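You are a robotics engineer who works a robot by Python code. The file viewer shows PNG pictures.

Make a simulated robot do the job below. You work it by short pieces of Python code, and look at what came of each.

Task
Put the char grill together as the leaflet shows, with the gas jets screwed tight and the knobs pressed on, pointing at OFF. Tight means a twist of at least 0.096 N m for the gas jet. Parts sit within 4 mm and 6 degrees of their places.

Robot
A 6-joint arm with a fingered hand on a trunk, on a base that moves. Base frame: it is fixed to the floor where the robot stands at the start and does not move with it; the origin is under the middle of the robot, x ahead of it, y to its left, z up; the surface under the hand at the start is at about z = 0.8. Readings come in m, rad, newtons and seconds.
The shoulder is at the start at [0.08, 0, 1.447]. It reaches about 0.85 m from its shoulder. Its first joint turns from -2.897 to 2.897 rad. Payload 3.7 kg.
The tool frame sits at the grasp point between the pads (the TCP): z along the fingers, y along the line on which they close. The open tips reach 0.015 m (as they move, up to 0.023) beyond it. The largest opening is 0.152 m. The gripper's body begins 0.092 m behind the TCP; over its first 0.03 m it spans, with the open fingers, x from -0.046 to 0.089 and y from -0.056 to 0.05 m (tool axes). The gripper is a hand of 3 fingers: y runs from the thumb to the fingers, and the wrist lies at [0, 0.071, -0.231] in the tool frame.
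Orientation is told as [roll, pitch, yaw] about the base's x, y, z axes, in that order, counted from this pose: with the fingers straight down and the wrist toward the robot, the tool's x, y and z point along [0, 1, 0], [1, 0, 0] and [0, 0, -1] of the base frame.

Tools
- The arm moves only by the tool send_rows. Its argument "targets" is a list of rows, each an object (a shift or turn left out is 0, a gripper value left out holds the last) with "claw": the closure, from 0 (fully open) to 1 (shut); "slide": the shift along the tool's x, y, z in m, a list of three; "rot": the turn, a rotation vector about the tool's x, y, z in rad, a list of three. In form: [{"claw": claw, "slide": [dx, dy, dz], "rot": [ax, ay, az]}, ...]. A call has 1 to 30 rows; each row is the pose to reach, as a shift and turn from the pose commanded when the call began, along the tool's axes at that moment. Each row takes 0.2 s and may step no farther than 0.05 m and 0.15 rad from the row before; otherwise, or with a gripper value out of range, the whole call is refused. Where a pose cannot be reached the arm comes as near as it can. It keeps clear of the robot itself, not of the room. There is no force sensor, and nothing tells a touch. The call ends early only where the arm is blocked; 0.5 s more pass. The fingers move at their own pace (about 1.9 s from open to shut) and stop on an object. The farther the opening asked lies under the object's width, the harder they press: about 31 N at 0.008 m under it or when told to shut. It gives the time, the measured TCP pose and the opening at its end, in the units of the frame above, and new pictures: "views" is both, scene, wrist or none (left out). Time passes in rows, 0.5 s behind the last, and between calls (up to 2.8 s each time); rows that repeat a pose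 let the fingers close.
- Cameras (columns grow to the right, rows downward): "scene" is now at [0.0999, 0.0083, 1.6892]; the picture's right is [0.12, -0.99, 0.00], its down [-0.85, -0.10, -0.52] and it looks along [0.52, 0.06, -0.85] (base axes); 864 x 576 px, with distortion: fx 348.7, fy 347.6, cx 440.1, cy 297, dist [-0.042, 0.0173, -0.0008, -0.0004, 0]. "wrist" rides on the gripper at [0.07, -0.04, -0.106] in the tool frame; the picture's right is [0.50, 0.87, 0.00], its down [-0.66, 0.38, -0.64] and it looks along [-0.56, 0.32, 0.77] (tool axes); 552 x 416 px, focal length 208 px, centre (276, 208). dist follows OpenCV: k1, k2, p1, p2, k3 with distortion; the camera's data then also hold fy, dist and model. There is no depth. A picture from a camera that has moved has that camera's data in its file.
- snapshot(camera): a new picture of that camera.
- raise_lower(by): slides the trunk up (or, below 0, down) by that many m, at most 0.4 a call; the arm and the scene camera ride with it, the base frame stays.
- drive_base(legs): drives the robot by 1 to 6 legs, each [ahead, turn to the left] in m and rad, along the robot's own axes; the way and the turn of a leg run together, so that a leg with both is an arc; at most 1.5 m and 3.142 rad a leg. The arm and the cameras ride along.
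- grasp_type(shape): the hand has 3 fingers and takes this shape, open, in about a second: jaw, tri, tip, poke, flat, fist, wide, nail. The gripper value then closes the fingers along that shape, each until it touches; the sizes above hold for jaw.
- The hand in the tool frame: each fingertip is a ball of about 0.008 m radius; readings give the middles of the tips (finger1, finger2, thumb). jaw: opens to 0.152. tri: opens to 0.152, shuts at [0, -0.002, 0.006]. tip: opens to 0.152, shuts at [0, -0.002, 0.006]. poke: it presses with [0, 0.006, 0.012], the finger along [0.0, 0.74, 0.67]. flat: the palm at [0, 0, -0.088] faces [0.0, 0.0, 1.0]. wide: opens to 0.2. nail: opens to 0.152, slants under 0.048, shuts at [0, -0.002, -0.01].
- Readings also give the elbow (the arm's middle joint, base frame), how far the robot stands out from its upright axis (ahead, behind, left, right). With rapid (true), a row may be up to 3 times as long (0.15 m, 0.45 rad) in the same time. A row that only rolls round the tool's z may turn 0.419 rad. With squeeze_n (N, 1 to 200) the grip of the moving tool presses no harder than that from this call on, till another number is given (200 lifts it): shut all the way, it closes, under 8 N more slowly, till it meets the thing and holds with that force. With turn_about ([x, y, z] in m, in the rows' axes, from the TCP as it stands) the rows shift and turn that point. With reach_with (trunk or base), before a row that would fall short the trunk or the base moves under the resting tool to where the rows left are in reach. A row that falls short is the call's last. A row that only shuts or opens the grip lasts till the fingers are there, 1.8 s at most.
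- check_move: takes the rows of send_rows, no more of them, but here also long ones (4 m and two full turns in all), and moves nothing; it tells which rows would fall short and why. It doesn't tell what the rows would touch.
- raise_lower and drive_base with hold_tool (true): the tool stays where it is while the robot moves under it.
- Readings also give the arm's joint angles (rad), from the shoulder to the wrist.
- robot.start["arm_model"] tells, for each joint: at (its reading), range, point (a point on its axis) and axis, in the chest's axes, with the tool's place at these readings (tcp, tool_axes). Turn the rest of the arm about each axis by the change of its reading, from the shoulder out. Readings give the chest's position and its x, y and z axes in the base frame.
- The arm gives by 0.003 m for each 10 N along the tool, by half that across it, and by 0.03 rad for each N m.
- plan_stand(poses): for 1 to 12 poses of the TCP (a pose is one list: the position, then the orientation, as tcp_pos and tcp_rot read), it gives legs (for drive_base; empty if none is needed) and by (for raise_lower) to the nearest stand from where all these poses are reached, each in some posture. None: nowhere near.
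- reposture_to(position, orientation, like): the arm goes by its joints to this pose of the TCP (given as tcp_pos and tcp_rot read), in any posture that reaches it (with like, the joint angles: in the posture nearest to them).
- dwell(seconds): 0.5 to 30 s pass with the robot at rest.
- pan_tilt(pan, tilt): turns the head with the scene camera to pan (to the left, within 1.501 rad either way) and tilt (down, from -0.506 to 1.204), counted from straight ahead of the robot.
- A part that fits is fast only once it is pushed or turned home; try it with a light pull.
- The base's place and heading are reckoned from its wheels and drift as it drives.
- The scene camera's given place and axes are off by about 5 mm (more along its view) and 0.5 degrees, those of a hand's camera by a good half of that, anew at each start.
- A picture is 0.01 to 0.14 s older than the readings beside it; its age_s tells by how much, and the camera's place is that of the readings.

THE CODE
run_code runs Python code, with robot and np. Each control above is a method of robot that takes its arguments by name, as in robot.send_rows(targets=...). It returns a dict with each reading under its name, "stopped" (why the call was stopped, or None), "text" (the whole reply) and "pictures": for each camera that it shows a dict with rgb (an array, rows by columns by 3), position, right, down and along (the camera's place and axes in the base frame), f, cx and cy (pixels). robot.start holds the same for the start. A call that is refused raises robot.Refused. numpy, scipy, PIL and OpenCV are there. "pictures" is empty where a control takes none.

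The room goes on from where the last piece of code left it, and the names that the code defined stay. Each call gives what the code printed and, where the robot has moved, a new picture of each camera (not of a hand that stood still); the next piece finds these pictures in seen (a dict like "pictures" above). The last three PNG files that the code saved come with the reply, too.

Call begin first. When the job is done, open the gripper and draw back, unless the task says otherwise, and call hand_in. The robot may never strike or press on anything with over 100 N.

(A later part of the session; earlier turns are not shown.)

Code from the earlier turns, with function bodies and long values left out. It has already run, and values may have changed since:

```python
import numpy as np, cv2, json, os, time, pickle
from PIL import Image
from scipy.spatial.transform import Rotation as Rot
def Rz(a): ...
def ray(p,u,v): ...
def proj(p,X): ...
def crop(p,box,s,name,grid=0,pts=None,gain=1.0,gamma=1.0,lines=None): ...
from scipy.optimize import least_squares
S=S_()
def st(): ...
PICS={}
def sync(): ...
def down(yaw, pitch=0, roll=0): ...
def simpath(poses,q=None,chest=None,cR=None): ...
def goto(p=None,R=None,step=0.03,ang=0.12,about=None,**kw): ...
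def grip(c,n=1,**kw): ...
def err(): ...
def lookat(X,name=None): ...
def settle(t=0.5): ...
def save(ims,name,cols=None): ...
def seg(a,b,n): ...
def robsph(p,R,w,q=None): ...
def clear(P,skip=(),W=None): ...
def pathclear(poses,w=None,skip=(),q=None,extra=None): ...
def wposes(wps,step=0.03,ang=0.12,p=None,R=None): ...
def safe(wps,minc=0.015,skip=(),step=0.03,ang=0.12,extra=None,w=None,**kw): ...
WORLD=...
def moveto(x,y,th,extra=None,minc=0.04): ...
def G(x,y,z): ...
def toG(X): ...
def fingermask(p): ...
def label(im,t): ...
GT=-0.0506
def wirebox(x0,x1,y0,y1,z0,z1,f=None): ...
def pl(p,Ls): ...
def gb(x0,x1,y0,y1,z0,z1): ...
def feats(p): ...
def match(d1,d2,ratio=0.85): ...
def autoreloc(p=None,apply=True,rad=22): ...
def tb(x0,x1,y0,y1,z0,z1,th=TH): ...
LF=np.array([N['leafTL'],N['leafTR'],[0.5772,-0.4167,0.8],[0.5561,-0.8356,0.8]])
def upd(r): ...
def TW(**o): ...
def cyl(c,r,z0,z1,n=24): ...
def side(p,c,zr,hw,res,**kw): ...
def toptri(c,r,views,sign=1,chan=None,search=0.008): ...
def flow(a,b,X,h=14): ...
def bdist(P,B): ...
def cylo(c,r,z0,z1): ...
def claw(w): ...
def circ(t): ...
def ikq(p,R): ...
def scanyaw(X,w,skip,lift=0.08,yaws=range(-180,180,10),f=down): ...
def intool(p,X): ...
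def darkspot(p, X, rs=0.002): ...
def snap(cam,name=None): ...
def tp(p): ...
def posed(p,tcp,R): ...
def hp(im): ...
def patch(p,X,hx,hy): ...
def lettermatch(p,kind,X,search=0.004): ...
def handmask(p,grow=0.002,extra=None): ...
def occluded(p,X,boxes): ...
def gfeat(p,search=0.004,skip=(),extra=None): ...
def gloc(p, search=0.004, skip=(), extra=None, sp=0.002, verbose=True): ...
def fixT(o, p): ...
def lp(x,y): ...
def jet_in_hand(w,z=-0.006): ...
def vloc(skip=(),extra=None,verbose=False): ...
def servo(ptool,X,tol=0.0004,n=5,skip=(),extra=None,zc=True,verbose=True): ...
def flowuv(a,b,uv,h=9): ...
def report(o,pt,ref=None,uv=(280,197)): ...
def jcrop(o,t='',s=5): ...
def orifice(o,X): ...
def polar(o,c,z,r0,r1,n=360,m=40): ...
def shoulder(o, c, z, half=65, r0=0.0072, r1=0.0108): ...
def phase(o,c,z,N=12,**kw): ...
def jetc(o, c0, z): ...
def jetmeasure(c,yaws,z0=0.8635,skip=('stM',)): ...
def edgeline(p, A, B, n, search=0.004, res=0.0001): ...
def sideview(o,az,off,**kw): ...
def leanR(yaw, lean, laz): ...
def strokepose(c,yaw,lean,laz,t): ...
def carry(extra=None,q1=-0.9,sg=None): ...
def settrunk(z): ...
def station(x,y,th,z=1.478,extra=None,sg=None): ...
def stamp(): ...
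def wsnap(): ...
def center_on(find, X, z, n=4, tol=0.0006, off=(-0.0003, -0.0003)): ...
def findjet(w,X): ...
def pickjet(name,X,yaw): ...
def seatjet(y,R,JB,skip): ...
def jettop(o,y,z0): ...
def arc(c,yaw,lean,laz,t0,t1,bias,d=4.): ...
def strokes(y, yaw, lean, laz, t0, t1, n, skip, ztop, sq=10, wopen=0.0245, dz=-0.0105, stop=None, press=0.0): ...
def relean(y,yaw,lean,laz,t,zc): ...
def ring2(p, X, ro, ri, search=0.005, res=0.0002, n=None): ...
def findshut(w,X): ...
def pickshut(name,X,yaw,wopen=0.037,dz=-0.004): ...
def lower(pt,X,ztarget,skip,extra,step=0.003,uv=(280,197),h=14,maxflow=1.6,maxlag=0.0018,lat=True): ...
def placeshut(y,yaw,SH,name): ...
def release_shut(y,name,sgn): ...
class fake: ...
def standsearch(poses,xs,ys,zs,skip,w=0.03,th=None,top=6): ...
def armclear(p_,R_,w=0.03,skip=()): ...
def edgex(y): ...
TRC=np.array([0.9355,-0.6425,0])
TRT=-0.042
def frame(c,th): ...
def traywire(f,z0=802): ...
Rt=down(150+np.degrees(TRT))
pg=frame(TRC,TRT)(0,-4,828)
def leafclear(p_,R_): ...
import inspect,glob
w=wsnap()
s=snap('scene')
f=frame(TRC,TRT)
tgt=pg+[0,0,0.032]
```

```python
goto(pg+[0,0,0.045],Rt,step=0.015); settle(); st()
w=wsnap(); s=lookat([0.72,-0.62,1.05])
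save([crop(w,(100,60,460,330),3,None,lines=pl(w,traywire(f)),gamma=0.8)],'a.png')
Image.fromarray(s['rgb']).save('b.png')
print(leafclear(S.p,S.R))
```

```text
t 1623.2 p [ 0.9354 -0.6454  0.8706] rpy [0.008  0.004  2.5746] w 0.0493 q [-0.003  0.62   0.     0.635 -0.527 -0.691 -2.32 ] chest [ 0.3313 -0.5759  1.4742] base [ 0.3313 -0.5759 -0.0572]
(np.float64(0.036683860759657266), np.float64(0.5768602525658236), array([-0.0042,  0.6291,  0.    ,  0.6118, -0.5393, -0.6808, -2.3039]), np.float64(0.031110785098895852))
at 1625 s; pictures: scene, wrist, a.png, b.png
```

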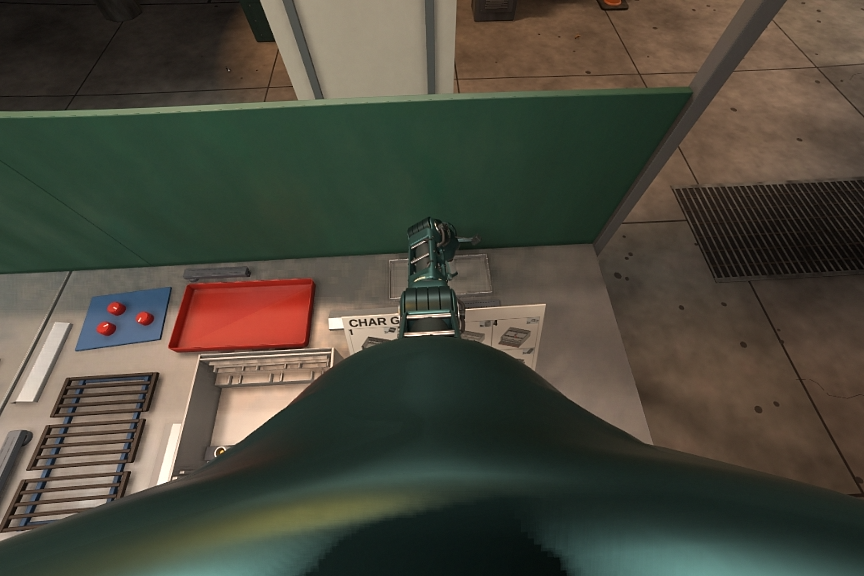

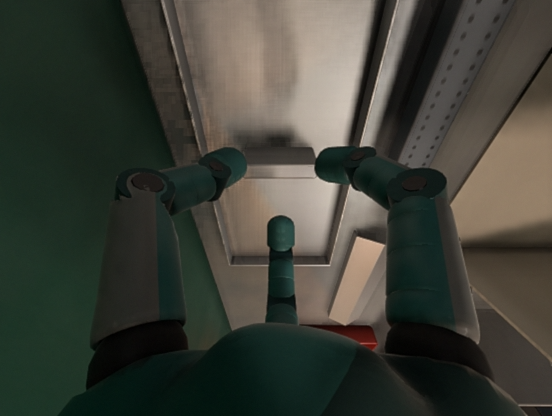

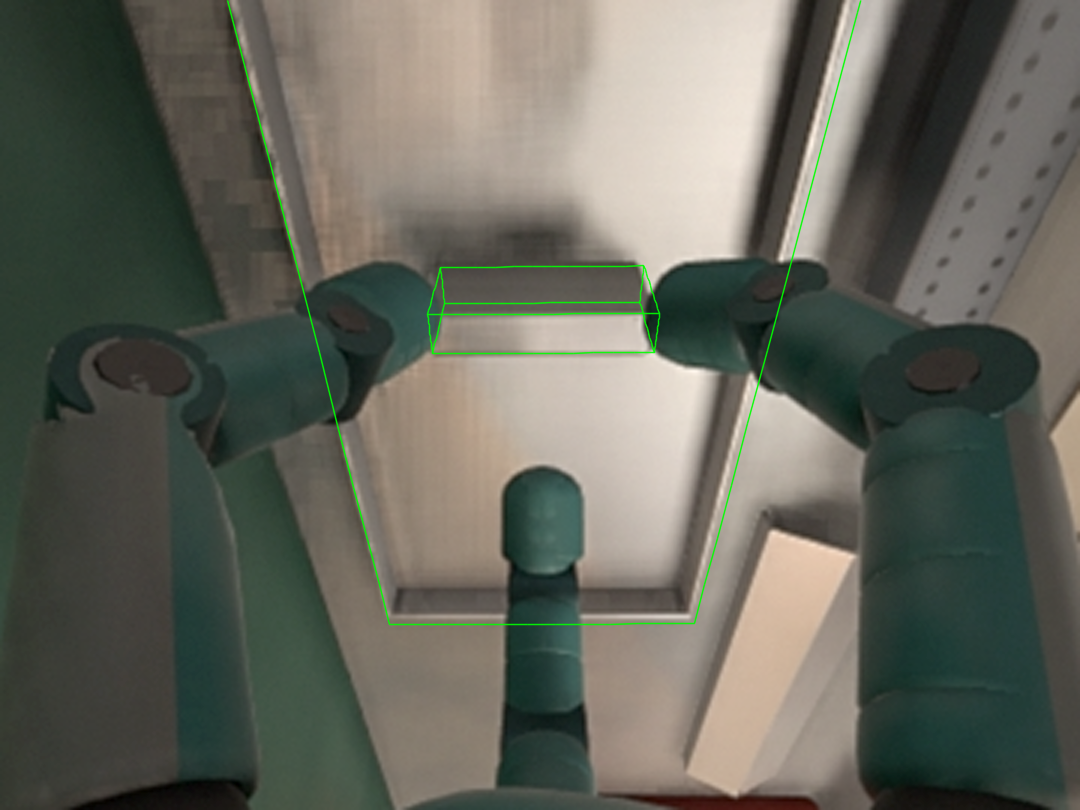

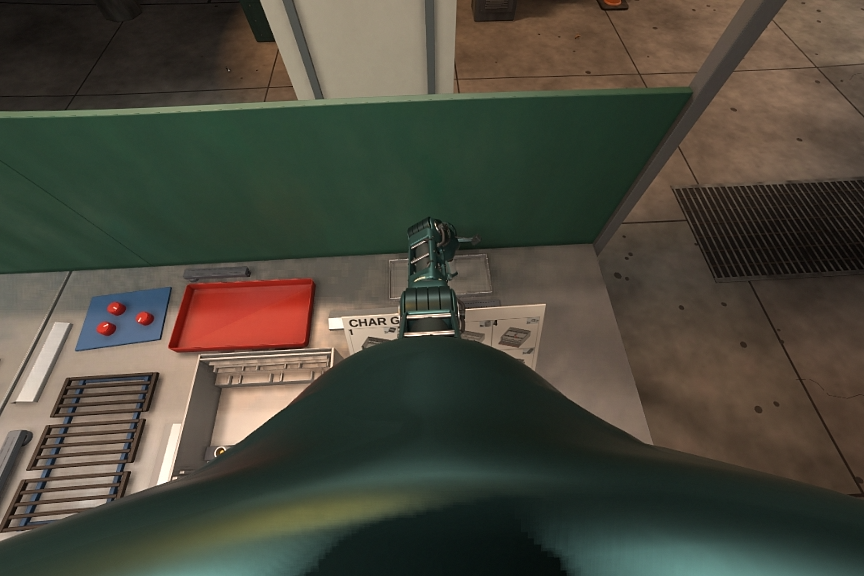

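```python
goto(pg+[0,0,0.031],Rt,step=0.008); settle(); st(); print(leafclear(S.p,S.R))
dz=pg[2]-S.p[2]; print(dz)
pc=S.pc.copy(); Rc=S.Rc.copy()
upd(robot.raise_lower(by=float(dz))); settle(); S.pc=pc+[0,0,dz]; S.Rc=Rc; st(); print(err()); print(leafclear(S.p,S.R))
w=wsnap()
save([crop(w,(100,60,460,330),3,None,lines=pl(w,traywire(f)),gamma=0.8)],'a.png')
```

```text
t 1626.3 p [ 0.9351 -0.6464  0.8587] rpy [0.008  0.004  2.5746] w 0.0493 q [-0.002  0.702  0.     0.4   -0.644 -0.564 -2.176] chest [ 0.3325 -0.5768  1.4757] base [ 0.3325 -0.5768 -0.0572]
(np.float64(0.04222901351703982), np.float64(0.40258918438863894), array([-0.0034,  0.6862,  0.    ,  0.4375, -0.6258, -0.5829, -2.1966]), np.float64(0.031154481271627246))
-0.030700000000000283
t 1627.8 p [ 0.936  -0.6459  0.8272] rpy [0.008  0.004  2.5746] w 0.0493 q [-0.003  0.702  0.     0.401 -0.642 -0.565 -2.176] chest [ 0.3315 -0.5761  1.445 ] base [ 0.3315 -0.5761 -0.0572]
(array([ 0.712 ,  0.6315, -1.1   ]), array([-0.5098,  0.0525, -0.0824]))
(np.float64(0.020828231065549555), np.float64(0.3197439226681), array([-0.0035,  0.723 ,  0.    ,  0.3547, -0.6696, -0.5464, -2.1448]), np.float64(0.030265779283640076))
at 1628 s; pictures: scene, wrist, a.png
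```

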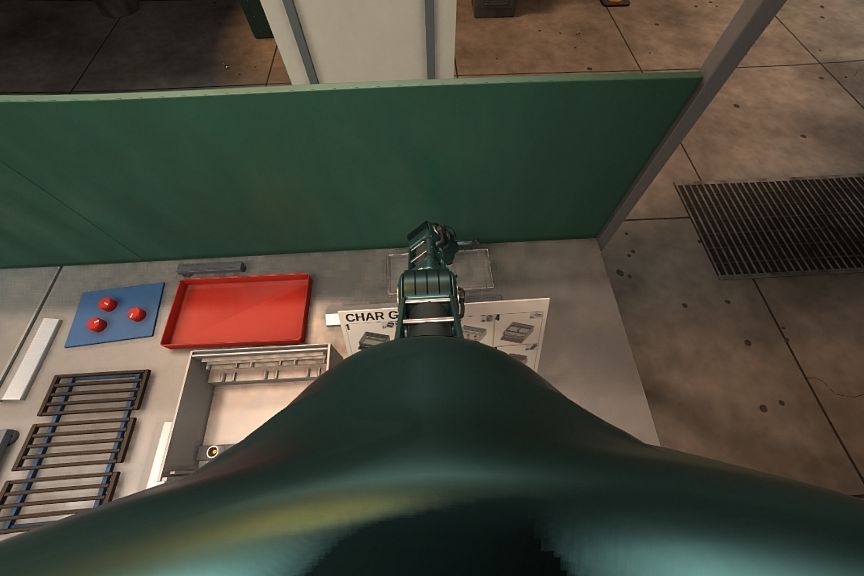

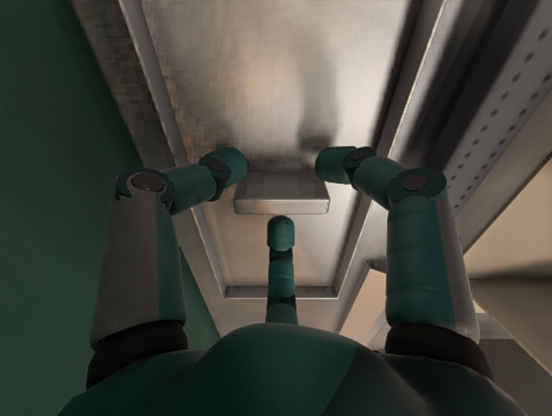

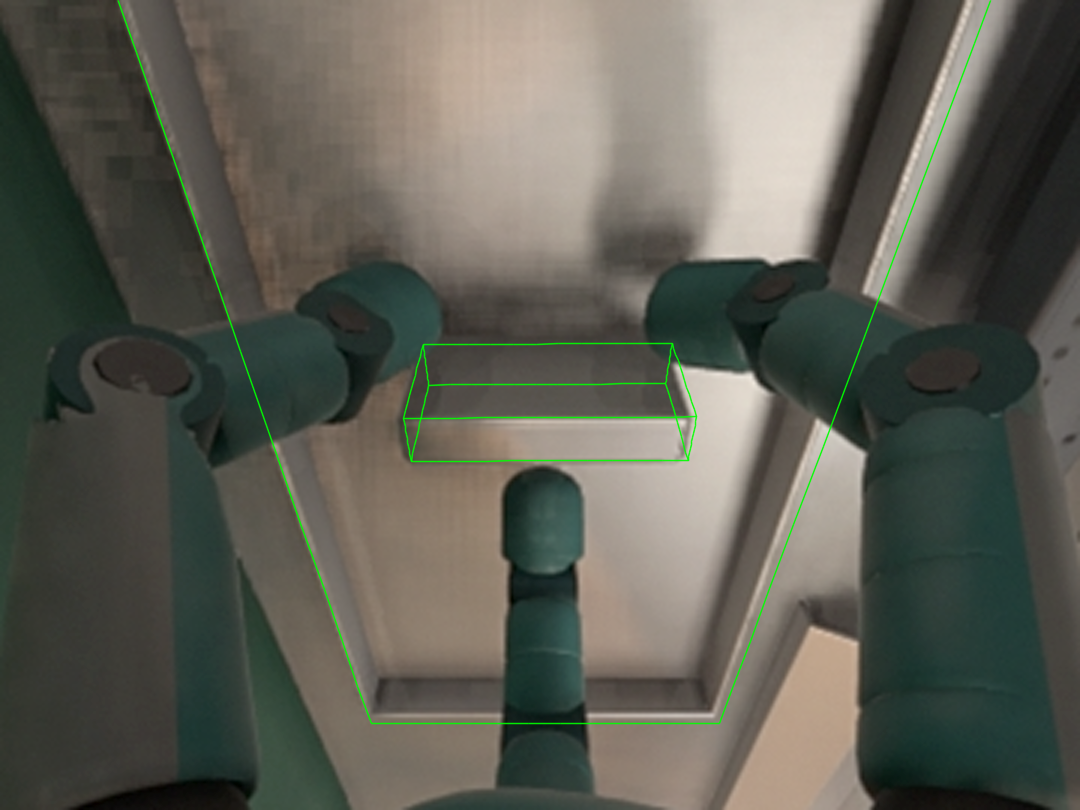

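```python
def rtrunk(dz):
    # trunk move that keeps the commanded pose book-kept
    pc=S.pc.copy(); Rc=S.Rc.copy(); z0=S.chest[2]
    r=upd(robot.raise_lower(by=float(dz))); settle()
    if r.get('stopped') or abs(S.chest[2]-z0-dz)>0.004: sync(); print('trunk short',S.chest[2]-z0)
    else: S.pc=pc+[0,0,dz]; S.Rc=Rc
grip(1.0,squeeze_n=25); grip(1.0,n=4); st(); print(S.tips,circ(S.tips))
w1=wsnap()
rtrunk(0.031); st(); w2=wsnap(); print(S.tips)
save([crop(x,(100,60,460,330),2,None,gamma=0.8) for x in (w1,w2)],'a.png')
print([flowuv(w1,w2,uv) for uv in [(226,290),(336,290),(240,205),(322,205)]])
```

```text
t 1631.0 p [ 0.9366 -0.6459  0.8275] rpy [0.003  0.     2.5756] w 0.0179 q [ 0.     0.707  0.     0.394 -0.634 -0.562 -2.183] chest [ 0.3314 -0.5761  1.444 ] base [ 0.3314 -0.5761 -0.0572]
[[ 0.0066  0.0043  0.0038]
 [-0.0185  0.0101  0.0058]
 [ 0.0002 -0.0083 -0.0003]] (array([-0.0069,  0.0032]), np.float64(0.013513924118903516))
t 1632.8 p [ 0.9355 -0.6458  0.8586] rpy [0.006  0.     2.5756] w 0.0174 q [-0.003  0.698  0.     0.412 -0.632 -0.572 -2.187] chest [ 0.3325 -0.5752  1.4767] base [ 0.3325 -0.5752 -0.0572]
[[ 0.0066  0.0043  0.0038]
 [-0.0173  0.009   0.007 ]
 [-0.0002 -0.0076 -0.0002]]
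[(array([-2.2, -6. ]), 0.93), (array([5.6, 1. ]), 0.75), (array([0.6, 0.6]), 0.96), (array([0.4, 0.8]), 0.97)]
at 1633 s; pictures: scene, wrist, a.png
```

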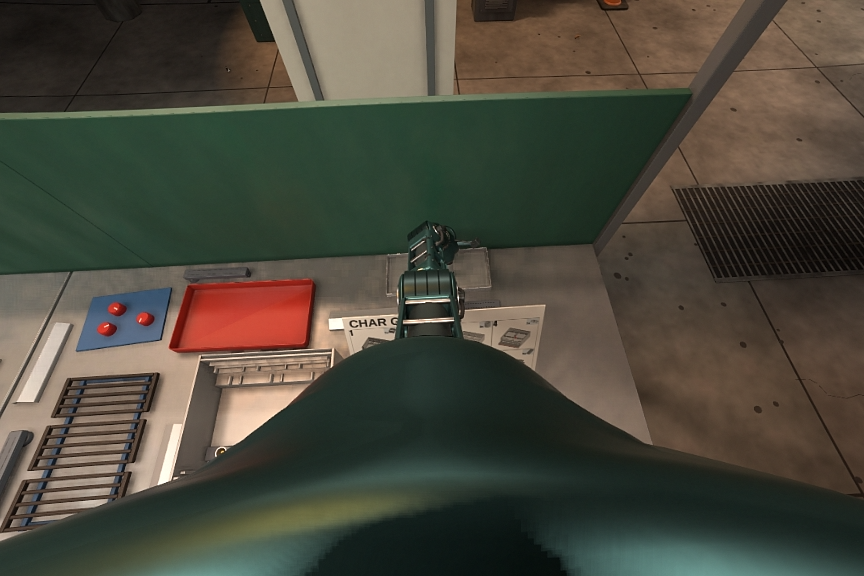

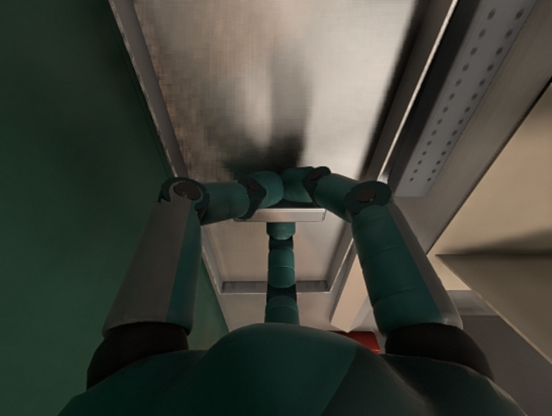

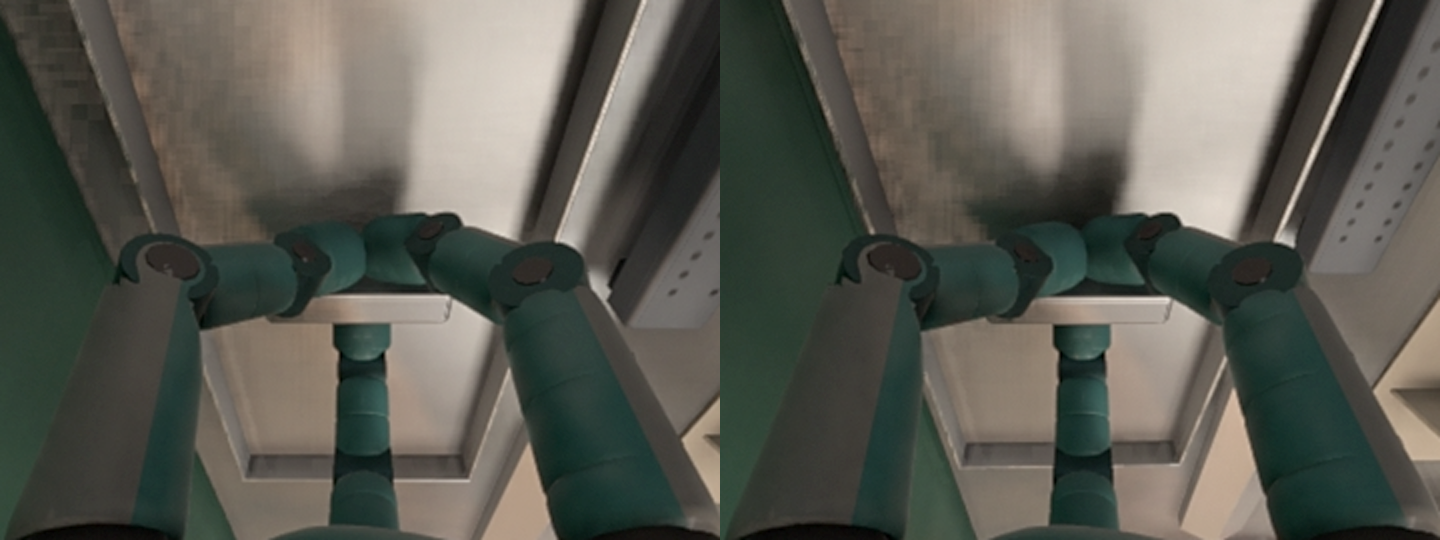

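```python
def heldbox(f,x0,x1,y0,y1,z0,z1,tcp,R,r=0.004,sp=0.02):
    xs=np.linspace(x0+r*1000,x1-r*1000,max(2,int((x1-x0)/1000/sp)+1)); ys=np.linspace(y0+r*1000,y1-r*1000,max(2,int((y1-y0)/1000/sp)+1)); zs=np.linspace(z0+r*1000,z1-r*1000,max(2,int((z1-z0)/1000/sp)+1))
    P=np.array([f(x,y,z) for i,x in enumerate(xs) for j,y in enumerate(ys) for k,z in enumerate(zs) if (i in(0,len(xs)-1))+(j in(0,len(ys)-1))+(k in(0,len(zs)-1))>=2])
    return np.c_[(P-tcp)@R,np.full(len(P),r)]
TX=heldbox(frame(TRC,TRT),-65.3,65.3,-148,148,801,820,pg,Rt); print(len(TX))
WORLD.pop('tray')
Rg=down(150+np.degrees(GT))
wps=[([0.93,-0.6465,0.95],Rt),([0.90,-0.63,1.15],Rt),([0.80,-0.40,1.15],Rt),(G(0.086,0,1.10),Rg),(G(0.086,0,0.99),Rg)]
p_,R_=S.pc,S.Rc;q=S.q.copy()
for wp in wps:
    ps=wposes([wp],p=p_,R=R_); print(np.round(wp[0],3),pathclear(ps,q=q,extra=TX)); q=simpath(ps,q)[0]; print(np.round(q,2)); p_,R_=ps[-1]
ps=wposes([(G(0.086,0,0.852),Rg)],p=p_,R=R_); print(pathclear(ps,q=q),simpath(ps,q))
```

```text
80
[ 0.93  -0.646  0.95 ] (0.0291, 'wall', 0.45)
[ 0.01  0.5   0.    1.15 -0.37 -1.05 -2.55]
[ 0.9  -0.63  1.15] (0.0375, 'wall', 0.23)
[-0.03  0.6   0.    1.78 -0.34 -1.74 -2.77]
[ 0.8  -0.4   1.15] (0.0573, 'leaf', -0.01)
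[-0.64  0.53  0.    1.93 -0.71 -2.02 -2.45]
[ 0.589 -0.201  1.1  ] (0.0257, 'leaf', -0.22)
[-1.35  0.53  0.    1.69 -0.89 -2.23 -1.84]
[ 0.589 -0.201  0.99 ] (0.0288, 'gL', -0.17)
[-1.35  0.42  0.    1.44 -0.73 -1.98 -1.53]
(0.011, 'gfloor', 0.1) (array([-1.3535,  0.4956,  0.    ,  0.7768, -0.6628, -1.5269, -1.1528]), np.float64(0.0997943753729098), np.float64(7.063721687970428e-06), np.float64(0.19466154679306502))
at 1633 s; pictures: none, as the robot has not moved
```

```python
for (x,y,th) in [(0.331,-0.576,-0.057),(0.23,-0.57,-0.057),(0.15,-0.565,-0.057),(0.06,-0.18,-0.05),(0.1,-0.2,-0.05)]:
  for z in (1.478,1.44):
    with fake(x,y,th,z):
        out=[]
        for zz in (1.05,0.99,0.96,0.852):
            q,m=ikq(G(0.086,0,zz),Rg); out.append((round(m,2),round(clear(robsph(G(0.086,0,zz),Rg,0.03,q),('gfloor',))[0],3)))
        print(x,y,z,[(float(a),float(b)) for a,b in out])
```

```text
0.331 -0.576 1.478 [(-0.11, 0.134), (0.03, 0.095), (0.11, 0.079), (0.49, 0.023)]
0.331 -0.576 1.44 [(-0.2, 0.134), (-0.06, 0.095), (0.01, 0.079), (0.33, 0.023)]
0.23 -0.57 1.478 [(0.07, 0.134), (0.23, 0.095), (0.31, 0.079), (-1.0, 0.023)]
0.23 -0.57 1.44 [(-0.01, 0.134), (0.13, 0.095), (0.2, 0.079), (0.56, 0.023)]
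0.15 -0.565 1.478 [(0.25, 0.134), (0.41, 0.095), (0.51, 0.079), (-1.0, 0.023)]
0.15 -0.565 1.44 [(0.16, 0.134), (0.3, 0.095), (0.39, 0.079), (-1.0, 0.023)]
0.06 -0.18 1.478 [(0.38, 0.134), (0.46, 0.095), (0.5, 0.079), (0.67, 0.023)]
0.06 -0.18 1.44 [(0.33, 0.134), (0.41, 0.095), (0.45, 0.079), (0.63, 0.023)]
0.1 -0.2 1.478 [(0.39, 0.134), (0.49, 0.095), (0.53, 0.079), (0.54, 0.023)]
0.1 -0.2 1.44 [(0.27, 0.134), (0.44, 0.095), (0.48, 0.079), (0.52, 0.023)]
at 1633 s; pictures: none, as the robot has not moved
```

```python
safe([([0.93,-0.6465,0.95],Rt)],minc=0.012,extra=TX,step=0.012); settle(); w3=wsnap(); print(S.tips)
safe([([0.90,-0.63,1.15],Rt)],minc=0.02,extra=TX,step=0.02); settle(); w4=wsnap(); print(S.tips); st()
save([crop(x,(0,0,552,416),1.5,None,gamma=0.8) for x in (w3,w4)],'a.png')
print([flowuv(w2,w4,uv) for uv in [(240,212),(322,212)]])
```

```text
[[ 0.0054  0.0029  0.0039]
 [-0.0173  0.009   0.007 ]
 [-0.0002 -0.0076 -0.0002]]
[[ 0.0054  0.0029  0.0039]
 [-0.0173  0.009   0.007 ]
 [-0.0002 -0.0076 -0.0002]]
t 1638.8 p [ 0.9014 -0.6273  1.1511] rpy [0.005  0.002  2.5766] w 0.0174 q [-0.042  0.611  0.     1.766 -0.353 -1.747 -2.77 ] chest [ 0.3322 -0.575   1.4767] base [ 0.3322 -0.575  -0.0572]
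[(array([0., 0.]), 0.9), (array([-0.4,  0.4]), 0.95)]
at 1639 s; pictures: scene, wrist, a.png
```

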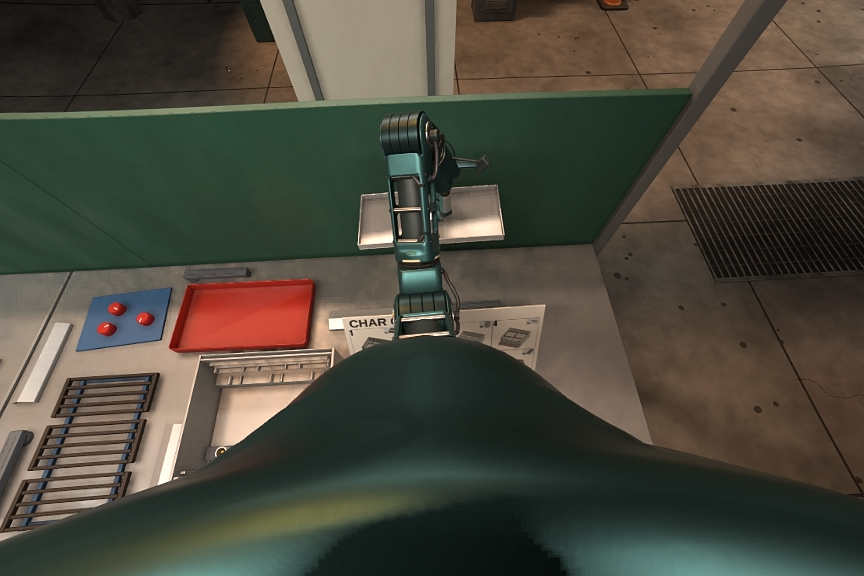

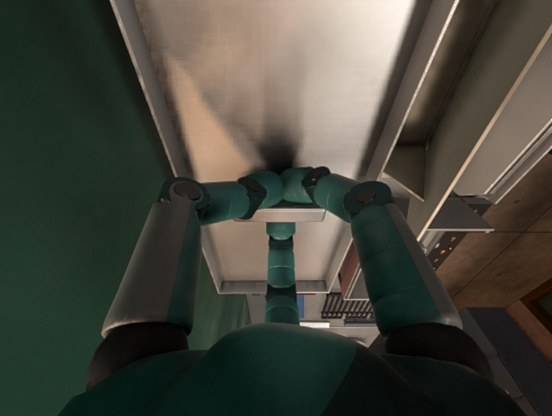

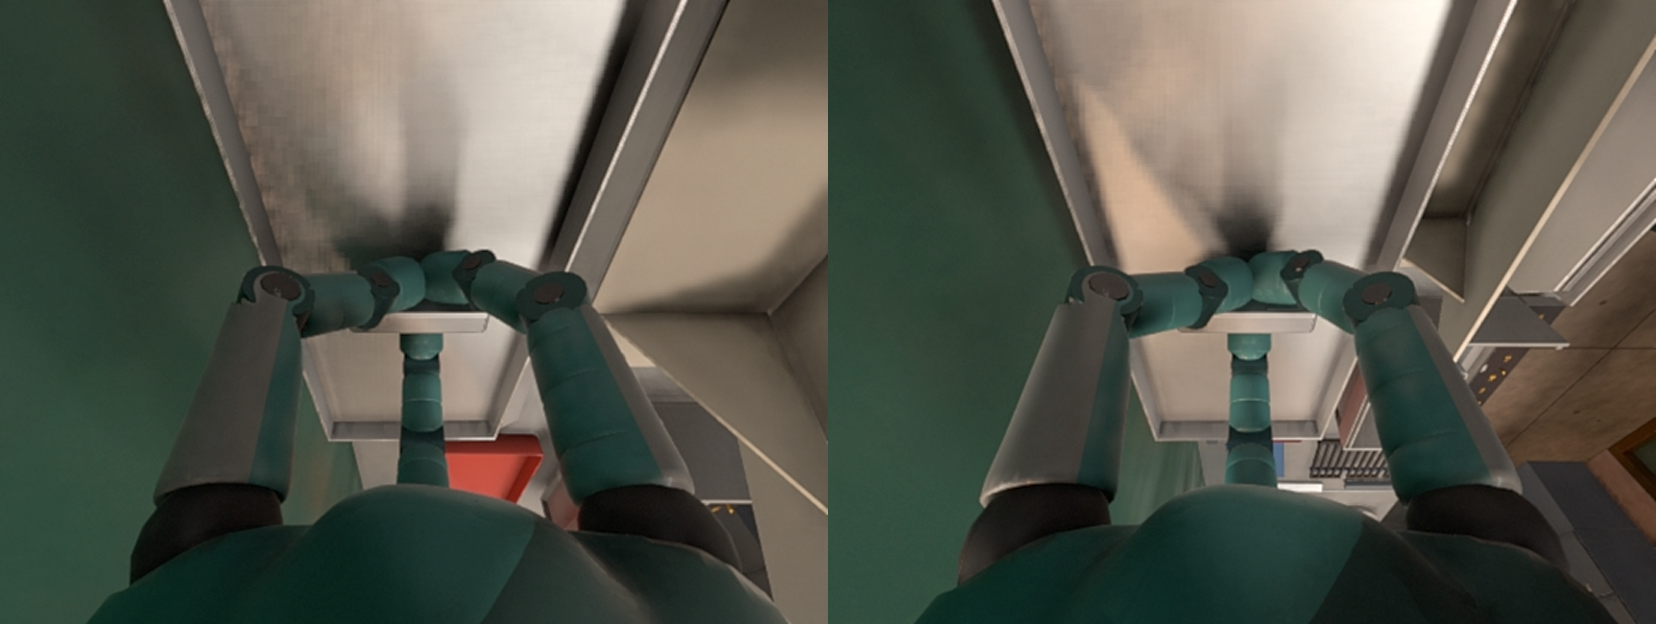

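```python
moveto(0.07,-0.19,-0.05,TX); autoreloc(lookat([0.75,0.1,0.85])); st(); w5=wsnap(); print(S.tips,[flowuv(w4,w5,uv) for uv in [(240,212),(322,212)]])
s=lookat(S.p)
Image.fromarray(s['rgb']).save('a.png')
```

```text
[[-0.16, 0.0], [0.0, -1.248], [-0.39, 0.0], [0.0, 1.255]] (np.float64(0.0551320727844042), 'leaf')
reloc: 1440 of 1662, median 0.32 px, base shift [16.3 -0.3] turn 0.0007
t 1651.1 p [ 0.6515 -0.2773  1.151 ] rpy [ 0.002  -0.003   2.5233] w 0.0173 q [-0.038  0.611  0.     1.766 -0.347 -1.749 -2.768] chest [ 0.0847 -0.1976  1.477 ] base [ 0.0847 -0.1976 -0.1101]
[[ 0.0054  0.0029  0.0039]
 [-0.0175  0.0117  0.0069]
 [-0.0002 -0.0076 -0.0002]] [(array([0., 0.]), 0.95), (array([-1.2,  0. ]), 0.94)]
at 1652 s; pictures: scene, wrist, a.png
```

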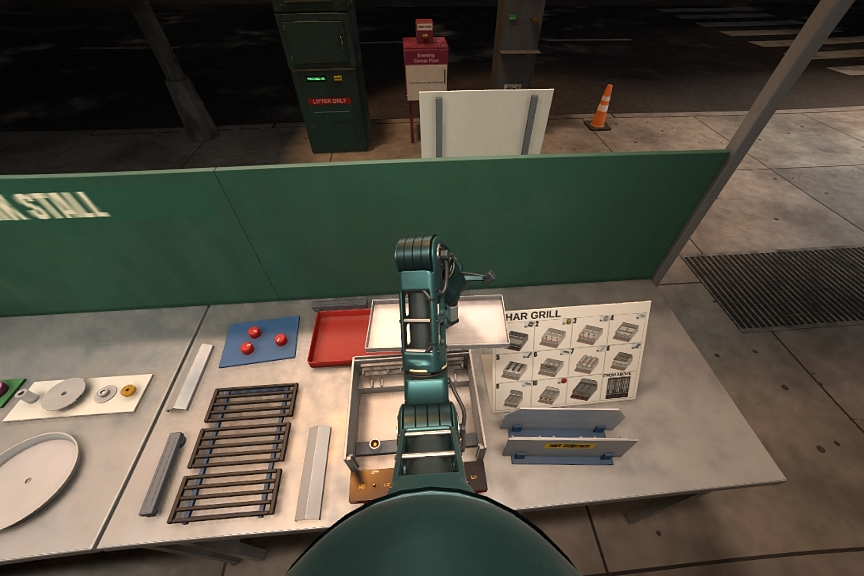

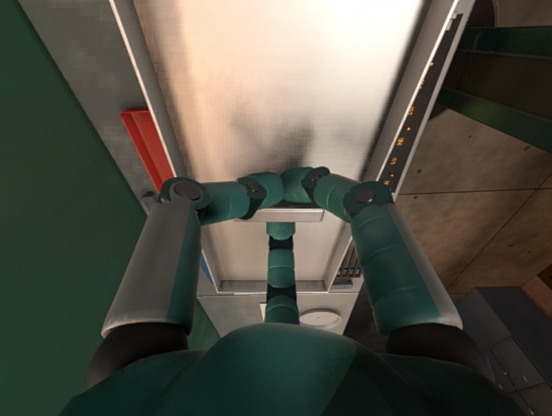

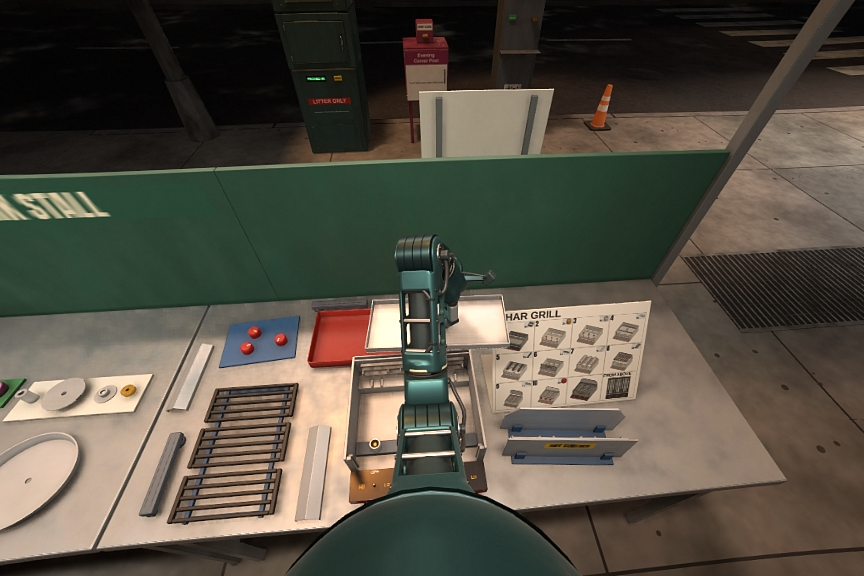

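```python
src='''
def greenmask(p,grow=3):
    im=cv2.GaussianBlur(p['rgb'],(0,0),0.8).astype(int); g=(im[...,1]>im[...,0]*1.15+3)
    return cv2.dilate(g.astype(np.uint8),np.ones((2*grow+1,)*2,np.uint8))>0
def PM(x,M0):
    # pose (R,t) changed by x: shift, then turn about its own origin (outer axes)
    return Rot.from_rotvec(x[3:6]).as_matrix()@M0[0],M0[1]+x[:3]
def ap(M,P): return np.atleast_2d(np.array(P,float))/1000@M[0].T+M[1]
def edgepts(p,A,B,rad,mask=None,sign=0,sp=3,thr=4,outer=0):
    # A,B in the picture's frame; gives (t along the edge, measured uv, normal, weight)
    n=max(2,int(min(np.linalg.norm(np.diff(proj(p,[A,B]),axis=0)),900)/sp)); ts=(np.arange(n)+.5)/n; X=A+ts[:,None]*(B-A)
    ok=(X-p['position'])@p['along']>0.02; ts=ts[ok]; X=X[ok]
    if not len(X): return []
    U=proj(p,X); D=proj(p,X+(B-A)*1e-3)-U; D/=np.linalg.norm(D,axis=1,keepdims=True); N=np.c_[-D[:,1],D[:,0]]
    H,W=p['rgb'].shape[:2]; s=np.arange(-rad-1,rad+1.01,0.25); out=[]; im=p['rgb'].astype(np.float32)
    for t,u,d,nn in zip(ts,U,D,N):
        Q=u+s[:,None,None]*nn+np.array([-1.,0,1])[None,:,None]*d
        if Q.min()<1 or Q[...,0].max()>W-2 or Q[...,1].max()>H-2: continue
        if mask is not None and mask[Q[...,1].round().astype(int),Q[...,0].round().astype(int)].any(): continue
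        v=cv2.remap(im,Q[...,0].astype(np.float32),Q[...,1].astype(np.float32),cv2.INTER_CUBIC).mean(1); g=v[4:]-v[:-4]
        m=np.linalg.norm(g,axis=1)/1.73 if not sign else g.mean(1)*sign
        pk=[i for i in range(1,len(m)-1) if m[i]>=m[i-1] and m[i]>m[i+1] and m[i]>thr]
        if not pk: continue
        if outer: pk=[i for i in pk if m[i]>0.4*max(m[j] for j in pk)]; i=pk[-1] if outer>0 else pk[0]
        else: i=max(pk,key=lambda i:m[i])
        sub=0.5*(m[i-1]-m[i+1])/min(m[i-1]-2*m[i]+m[i+1],-1e-6)
        out.append((t,u+nn*(s[i+2]+0.25*sub),nn,m[i]))
    return out
def efit(views,M0,prior,rads=(5,3,1.5),model=None,d0=(),dsd=(),verbose=True,spx=0.5):
    # views: (picture, edges or function of dims, mask); an edge is (A,B[,options]) in mm
    d0=np.array(d0,float); x=np.zeros(6+len(d0)); sd=np.r_[np.array(prior,float),dsd]; sd=np.maximum(sd,1e-7)
    E=lambda e,x:e(*(d0+x[6:])) if callable(e) else e
    for rad in rads:
        M=PM(x,M0); obs=[]
        for vi,(p,e,mask) in enumerate(views):
            for ei,ed in enumerate(E(e,x)):
                A,B=ap(M,ed[:2]); o=edgepts(p,A,B,rad,mask,**(ed[2] if len(ed)>2 else {}))
                if o: obs.append((vi,ei,np.array([a[0] for a in o]),np.array([a[1] for a in o]),np.array([a[2] for a in o])))
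        def res(x):
            M=PM(x,M0); r=[]; Es=[E(v[1],x) for v in views]
            for vi,ei,t,U,N in obs:
                A,B=ap(M,Es[vi][ei][:2]); r.append(((proj(views[vi][0],A+t[:,None]*(B-A))-U)*N).sum(1))
            return r
        wt=np.concatenate([np.full(len(o[2]),min(1,np.sqrt(6/len(o[2])))) for o in obs])
        def f(y):
            r=np.concatenate(res(y*sd)); r=np.sign(r)*0.7*np.sqrt(np.log1p((r/0.7)**2))
            return np.r_[r*wt/spx,y]
        s=least_squares(f,x/sd,diff_step=None); x=s.x*sd
    e=np.sqrt(np.diag(np.linalg.pinv(s.jac.T@s.jac)))*sd
    if verbose:
        print('efit d',np.round(x[:3]*1000,1),np.round(np.degrees(x[3:6]),2),'dims',np.round(d0+x[6:],1),'sd',np.round(e[:3]*1000,1),np.round(np.degrees(e[3:6]),2),np.round(e[6:],1))
        if verbose>1: print('  ',[(o[0],o[1],len(r),round(float(np.median(r)),1)) for o,r in zip(obs,res(x))])
    M=PM(x,M0); efit.obs=obs; efit.dims=d0+x[6:]; efit.lines=[[proj(v[0],seg(*ap(M,ed[:2]),8)) for ed in E(v[1],x)] for v in views]
    return M
def eshow(views,i,box=(0,0,552,416),s=2,gamma=0.8,lines=True):
    x0,y0=box[:2]; c=crop(views[i][0],box,s,None,gamma=gamma,lines=efit.lines[i] if lines else None)
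    for o in efit.obs:
        if o[0]==i:
            for u,v in o[3]: cv2.circle(c,(int(round((u-x0+.5)*s-.5)),int(round((v-y0+.5)*s-.5))),1,(255,0,0),-1)
    return c
def wm(M,Ls): return [ap(M,L) for L in Ls]
def tool2w(M,tcp,R): return R@M[0],tcp+R@M[1]
def w2tool(M,tcp,R): return R.T@M[0],R.T@(M[1]-tcp)
def handfor(Mw,Mt): R=Mw[0]@Mt[0].T; return Mw[1]-R@Mt[1],R
def gpose(M): return np.round(toG(M[1]),1),np.round(np.degrees(Rot.from_matrix(Rz(-GT)@M[0]).as_rotvec()),2)
'''
open('lib23.py','w').write(src); exec(src)
print(toG(G(0.01,0.02,0.85)))
# tray frame: origin at the fin's top centre
MT0=w2tool((Rz(TRT),frame(TRC,TRT)(0,0,834)),pg,Rt)
def trayE(hx,hy,zr): return [((hx,-140,zr),(hx,-15,zr)),((hx,60,zr),(hx,hy-5,zr)),((-hx,-140,zr),(-hx,-15,zr)),((-hx,70,zr),(-hx,hy-5,zr)),((-hx+3,hy,zr),(hx-3,hy,zr)),
   ((-27,5.75,0),(27,5.75,0)),((-27,-5.75,0),(20,-5.75,0)),((-29.5,-5,0),(-29.5,5,0))]
V=[(tp(w5),trayE,handmask(w5,0.001))]
MT=efit(V,MT0,[.003,.003,.001,.03,.03,.04],d0=(65.25,148,-14),dsd=(0.3,0.5,0.5),rads=(8,4,2),verbose=2)
save([eshow(V,0,(80,0,480,330),3)],'a.png')
```

```text
[0.01 0.02 0.85]
efit d [ 2.4 -3.3 -0. ] [3.15 1.81 2.14] dims [ 64.9 148.5 -13.4] sd [0.5 0.4 0.6] [0.39 0.21 0.07] [0.2 0.5 0.4]
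   [(0, 0, 112, -0.0), (0, 1, 5, 0.2), (0, 2, 108, 0.0), (0, 3, 13, -0.2), (0, 4, 21, 0.9), (0, 5, 8, -0.3)]
at 1652 s; pictures: a.png
```

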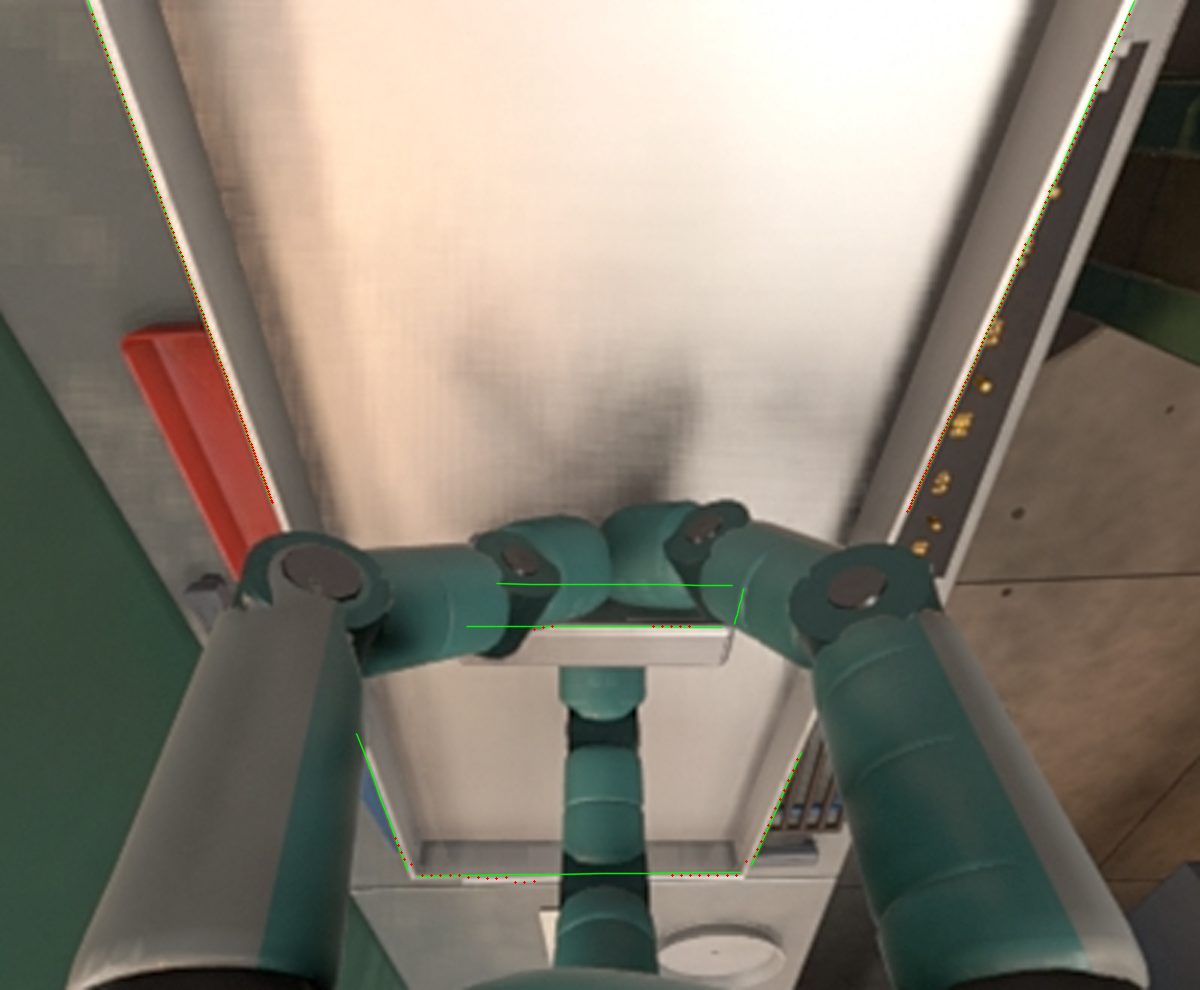

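```python
M1=(MT0[0],MT0[1]+MT0[0]@[0.0015,0.0045,0]); 
def trayE(hx,hy,zr): return [((hx,-140,zr),(hx,-15,zr)),((hx,60,zr),(hx,hy-5,zr)),((-hx,-140,zr),(-hx,-15,zr)),((-hx,70,zr),(-hx,hy-5,zr)),((-hx+3,hy,zr),(hx-3,hy,zr)),
   ((-27,5.75,0),(27,5.75,0)),((-27,-5.75,0),(10,-5.75,0)),((-29.5,-5,0),(-29.5,5,0))]
V=[(tp(w5),trayE,greenmask(w5,1))]
MT=efit(V,M1,[.003,.003,.001,.03,.03,.04],d0=(65.25,148,-14),dsd=(0.3,0.5,0.5),rads=(5,3,2),verbose=2)
print('tray in tool',MT[1]*1000, np.degrees(Rot.from_matrix(MT0[0].T@MT[0]).as_rotvec()))
Mw=tool2w(MT,S.p,S.R); print(gpose(Mw))
hx,hy,zr=efit.dims
rim=[np.array([(hx,hy,zr),(-hx,hy,zr),(-hx,-hy,zr),(hx,-hy,zr),(hx,hy,zr)])]
save([eshow(V,0,(80,0,480,330),3)],'a.png')
crop(s,(350,270,530,370),7,'b.png',lines=pl(s,wm(Mw,rim)));
```

```text
efit d [-1.7 -0.8 -1.8] [-1.23  0.46  0.2 ] dims [ 65.2 148.3 -13.4] sd [0.4 0.4 0.5] [0.25 0.19 0.08] [0.2 0.5 0.4]
   [(0, 0, 90, -0.0), (0, 1, 6, 0.0), (0, 2, 88, -0.0), (0, 3, 7, 0.0), (0, 4, 8, 0.3), (0, 5, 12, -0.1), (0, 6, 8, -0.0), (0, 7, 3, 0.1)]
tray in tool [-9.8371  2.1746 -7.8303] [ 0.2148  1.3013 -0.2002]
(array([ 0.2, -0.1,  1.2]), array([ 0.23,  1.5 , -2.73]))
at 1652 s; pictures: a.png, b.png
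```

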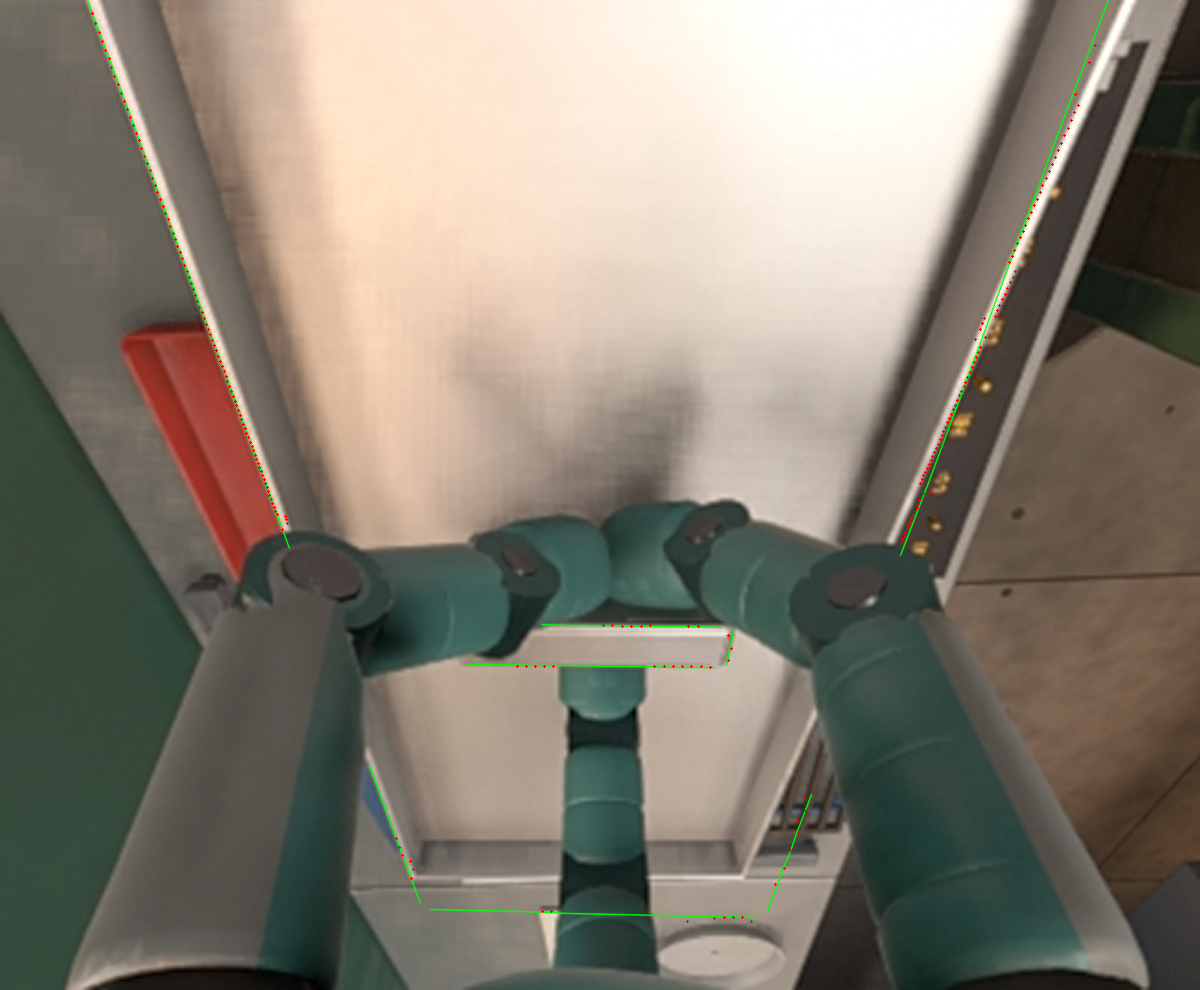

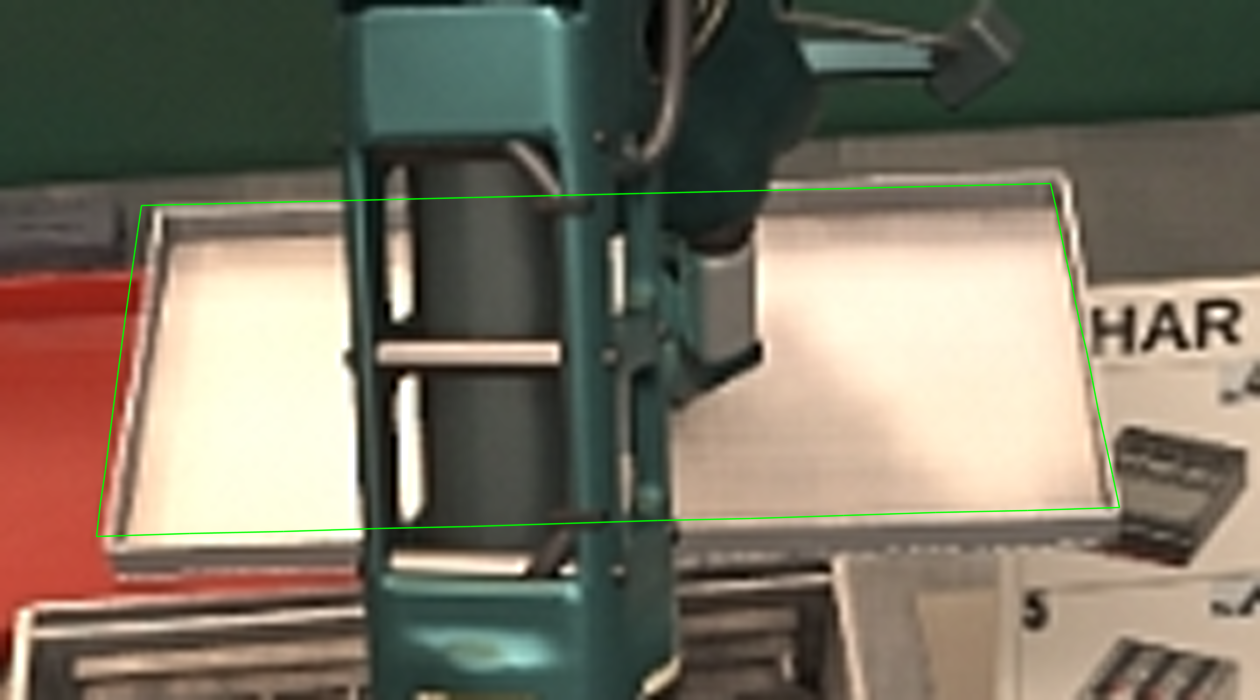

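```python
src='''
def cuv(box,s): return lambda X,Y:np.array([box[0]+(X+.5)/s-.5,box[1]+(Y+.5)/s-.5])
def pfit(obs,M0,prior,spx=0.5,verbose=True):
    # obs: (picture, point or [A,B] in mm, uv)
    sd=np.maximum(np.array(prior,float),1e-7)
    def res(x):
        M=PM(x,M0); r=[]
        for p,P,uv in obs:
            X=ap(M,P)
            if len(X)==1: r+=list(proj(p,X)[0]-uv)
            else:
                n=np.cross(X[0]-p['position'],X[1]-p['position']); d=ray(p,*uv); d=d[1] if isinstance(d,tuple) else d
                r.append(n@d/np.linalg.norm(n)/np.linalg.norm(d)*p['f']/max(0.4,(d@p['along'])/np.linalg.norm(d)))
        return np.array(r)
    s=least_squares(lambda y:np.r_[res(y*sd)/spx,y],np.zeros(6)); x=s.x*sd
    if verbose: print('pfit d',np.round(x[:3]*1000,1),np.round(np.degrees(x[3:]),2),'res',np.round(res(x),1))
    return PM(x,M0)
def gpose(M): return np.round(toG(M[1])*1000,1),np.round(np.degrees(Rot.from_matrix(Rz(-GT)@M[0]).as_rotvec()),2)
'''
open('lib24.py','w').write(src); exec(src)
c=cuv((80,0),3); T=tp(w5); hx,hy,zr=65.25,148,-14
Lf=[(hx,-100,zr),(hx,100,zr)]; Rg_=[(-hx,-100,zr),(-hx,100,zr)]
ob=[(T,Lf,c(89,0)),(T,Lf,c(272,500)),(T,Rg_,c(1135,0)),(T,Rg_,c(908,510)),(T,(hx,hy,zr),c(413,879)),(T,(-hx,hy,zr),c(745,877)),
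 (T,[(-20,5.75,0),(20,5.75,0)],c(520,665)),(T,[(-20,5.75,0),(20,5.75,0)],c(720,666)),(T,[(-20,-5.75,0),(20,-5.75,0)],c(620,626)),(T,[(-29.5,-5,0),(-29.5,5,0)],c(730,645))]
M1=pfit(ob,MT0,[.005,.005,.002,.06,.06,.06])
MT=efit(V,M1,[.003,.003,.001,.03,.03,.04],d0=(65.25,148,-14),dsd=(0.3,0.5,0.5),rads=(1.5,1.2),verbose=2)
print('tray in tool',MT[1]*1000, np.degrees(Rot.from_matrix(MT0[0].T@MT[0]).as_rotvec()))
Mw=tool2w(MT,S.p,S.R); print(gpose(Mw))
save([eshow(V,0,(80,0,480,330),3)],'a.png')
crop(s,(350,270,530,370),7,'b.png',lines=pl(s,wm(Mw,rim)));
```

```text
pfit d [-8.5  2.6  1.5] [3.28 2.44 2.07] res [-0.4  0.5  0.4 -0.1  0.9  0.8 -0.8  0.4 -0.5 -0.7  0.4 -0.6]
efit d [ 0.9  0.6 -0.4] [ 1.01 -0.84 -0.04] dims [ 65.6 147.6 -14.3] sd [0.4 0.4 0.5] [0.27 0.16 0.07] [0.2 0.5 0.4]
   [(0, 0, 97, 0.0), (0, 1, 7, -0.4), (0, 2, 95, 0.0), (0, 3, 12, 0.2), (0, 4, 24, -0.4), (0, 5, 16, 0.4), (0, 6, 13, -0.2), (0, 7, 2, -0.2)]
tray in tool [-11.0499   5.2264  -4.8755] [-3.5008 -2.9171 -2.0846]
(array([ 154.3,  -60.4, 1155.9]), array([-3.58, -2.63, -4.6 ]))
at 1652 s; pictures: a.png, b.png
```

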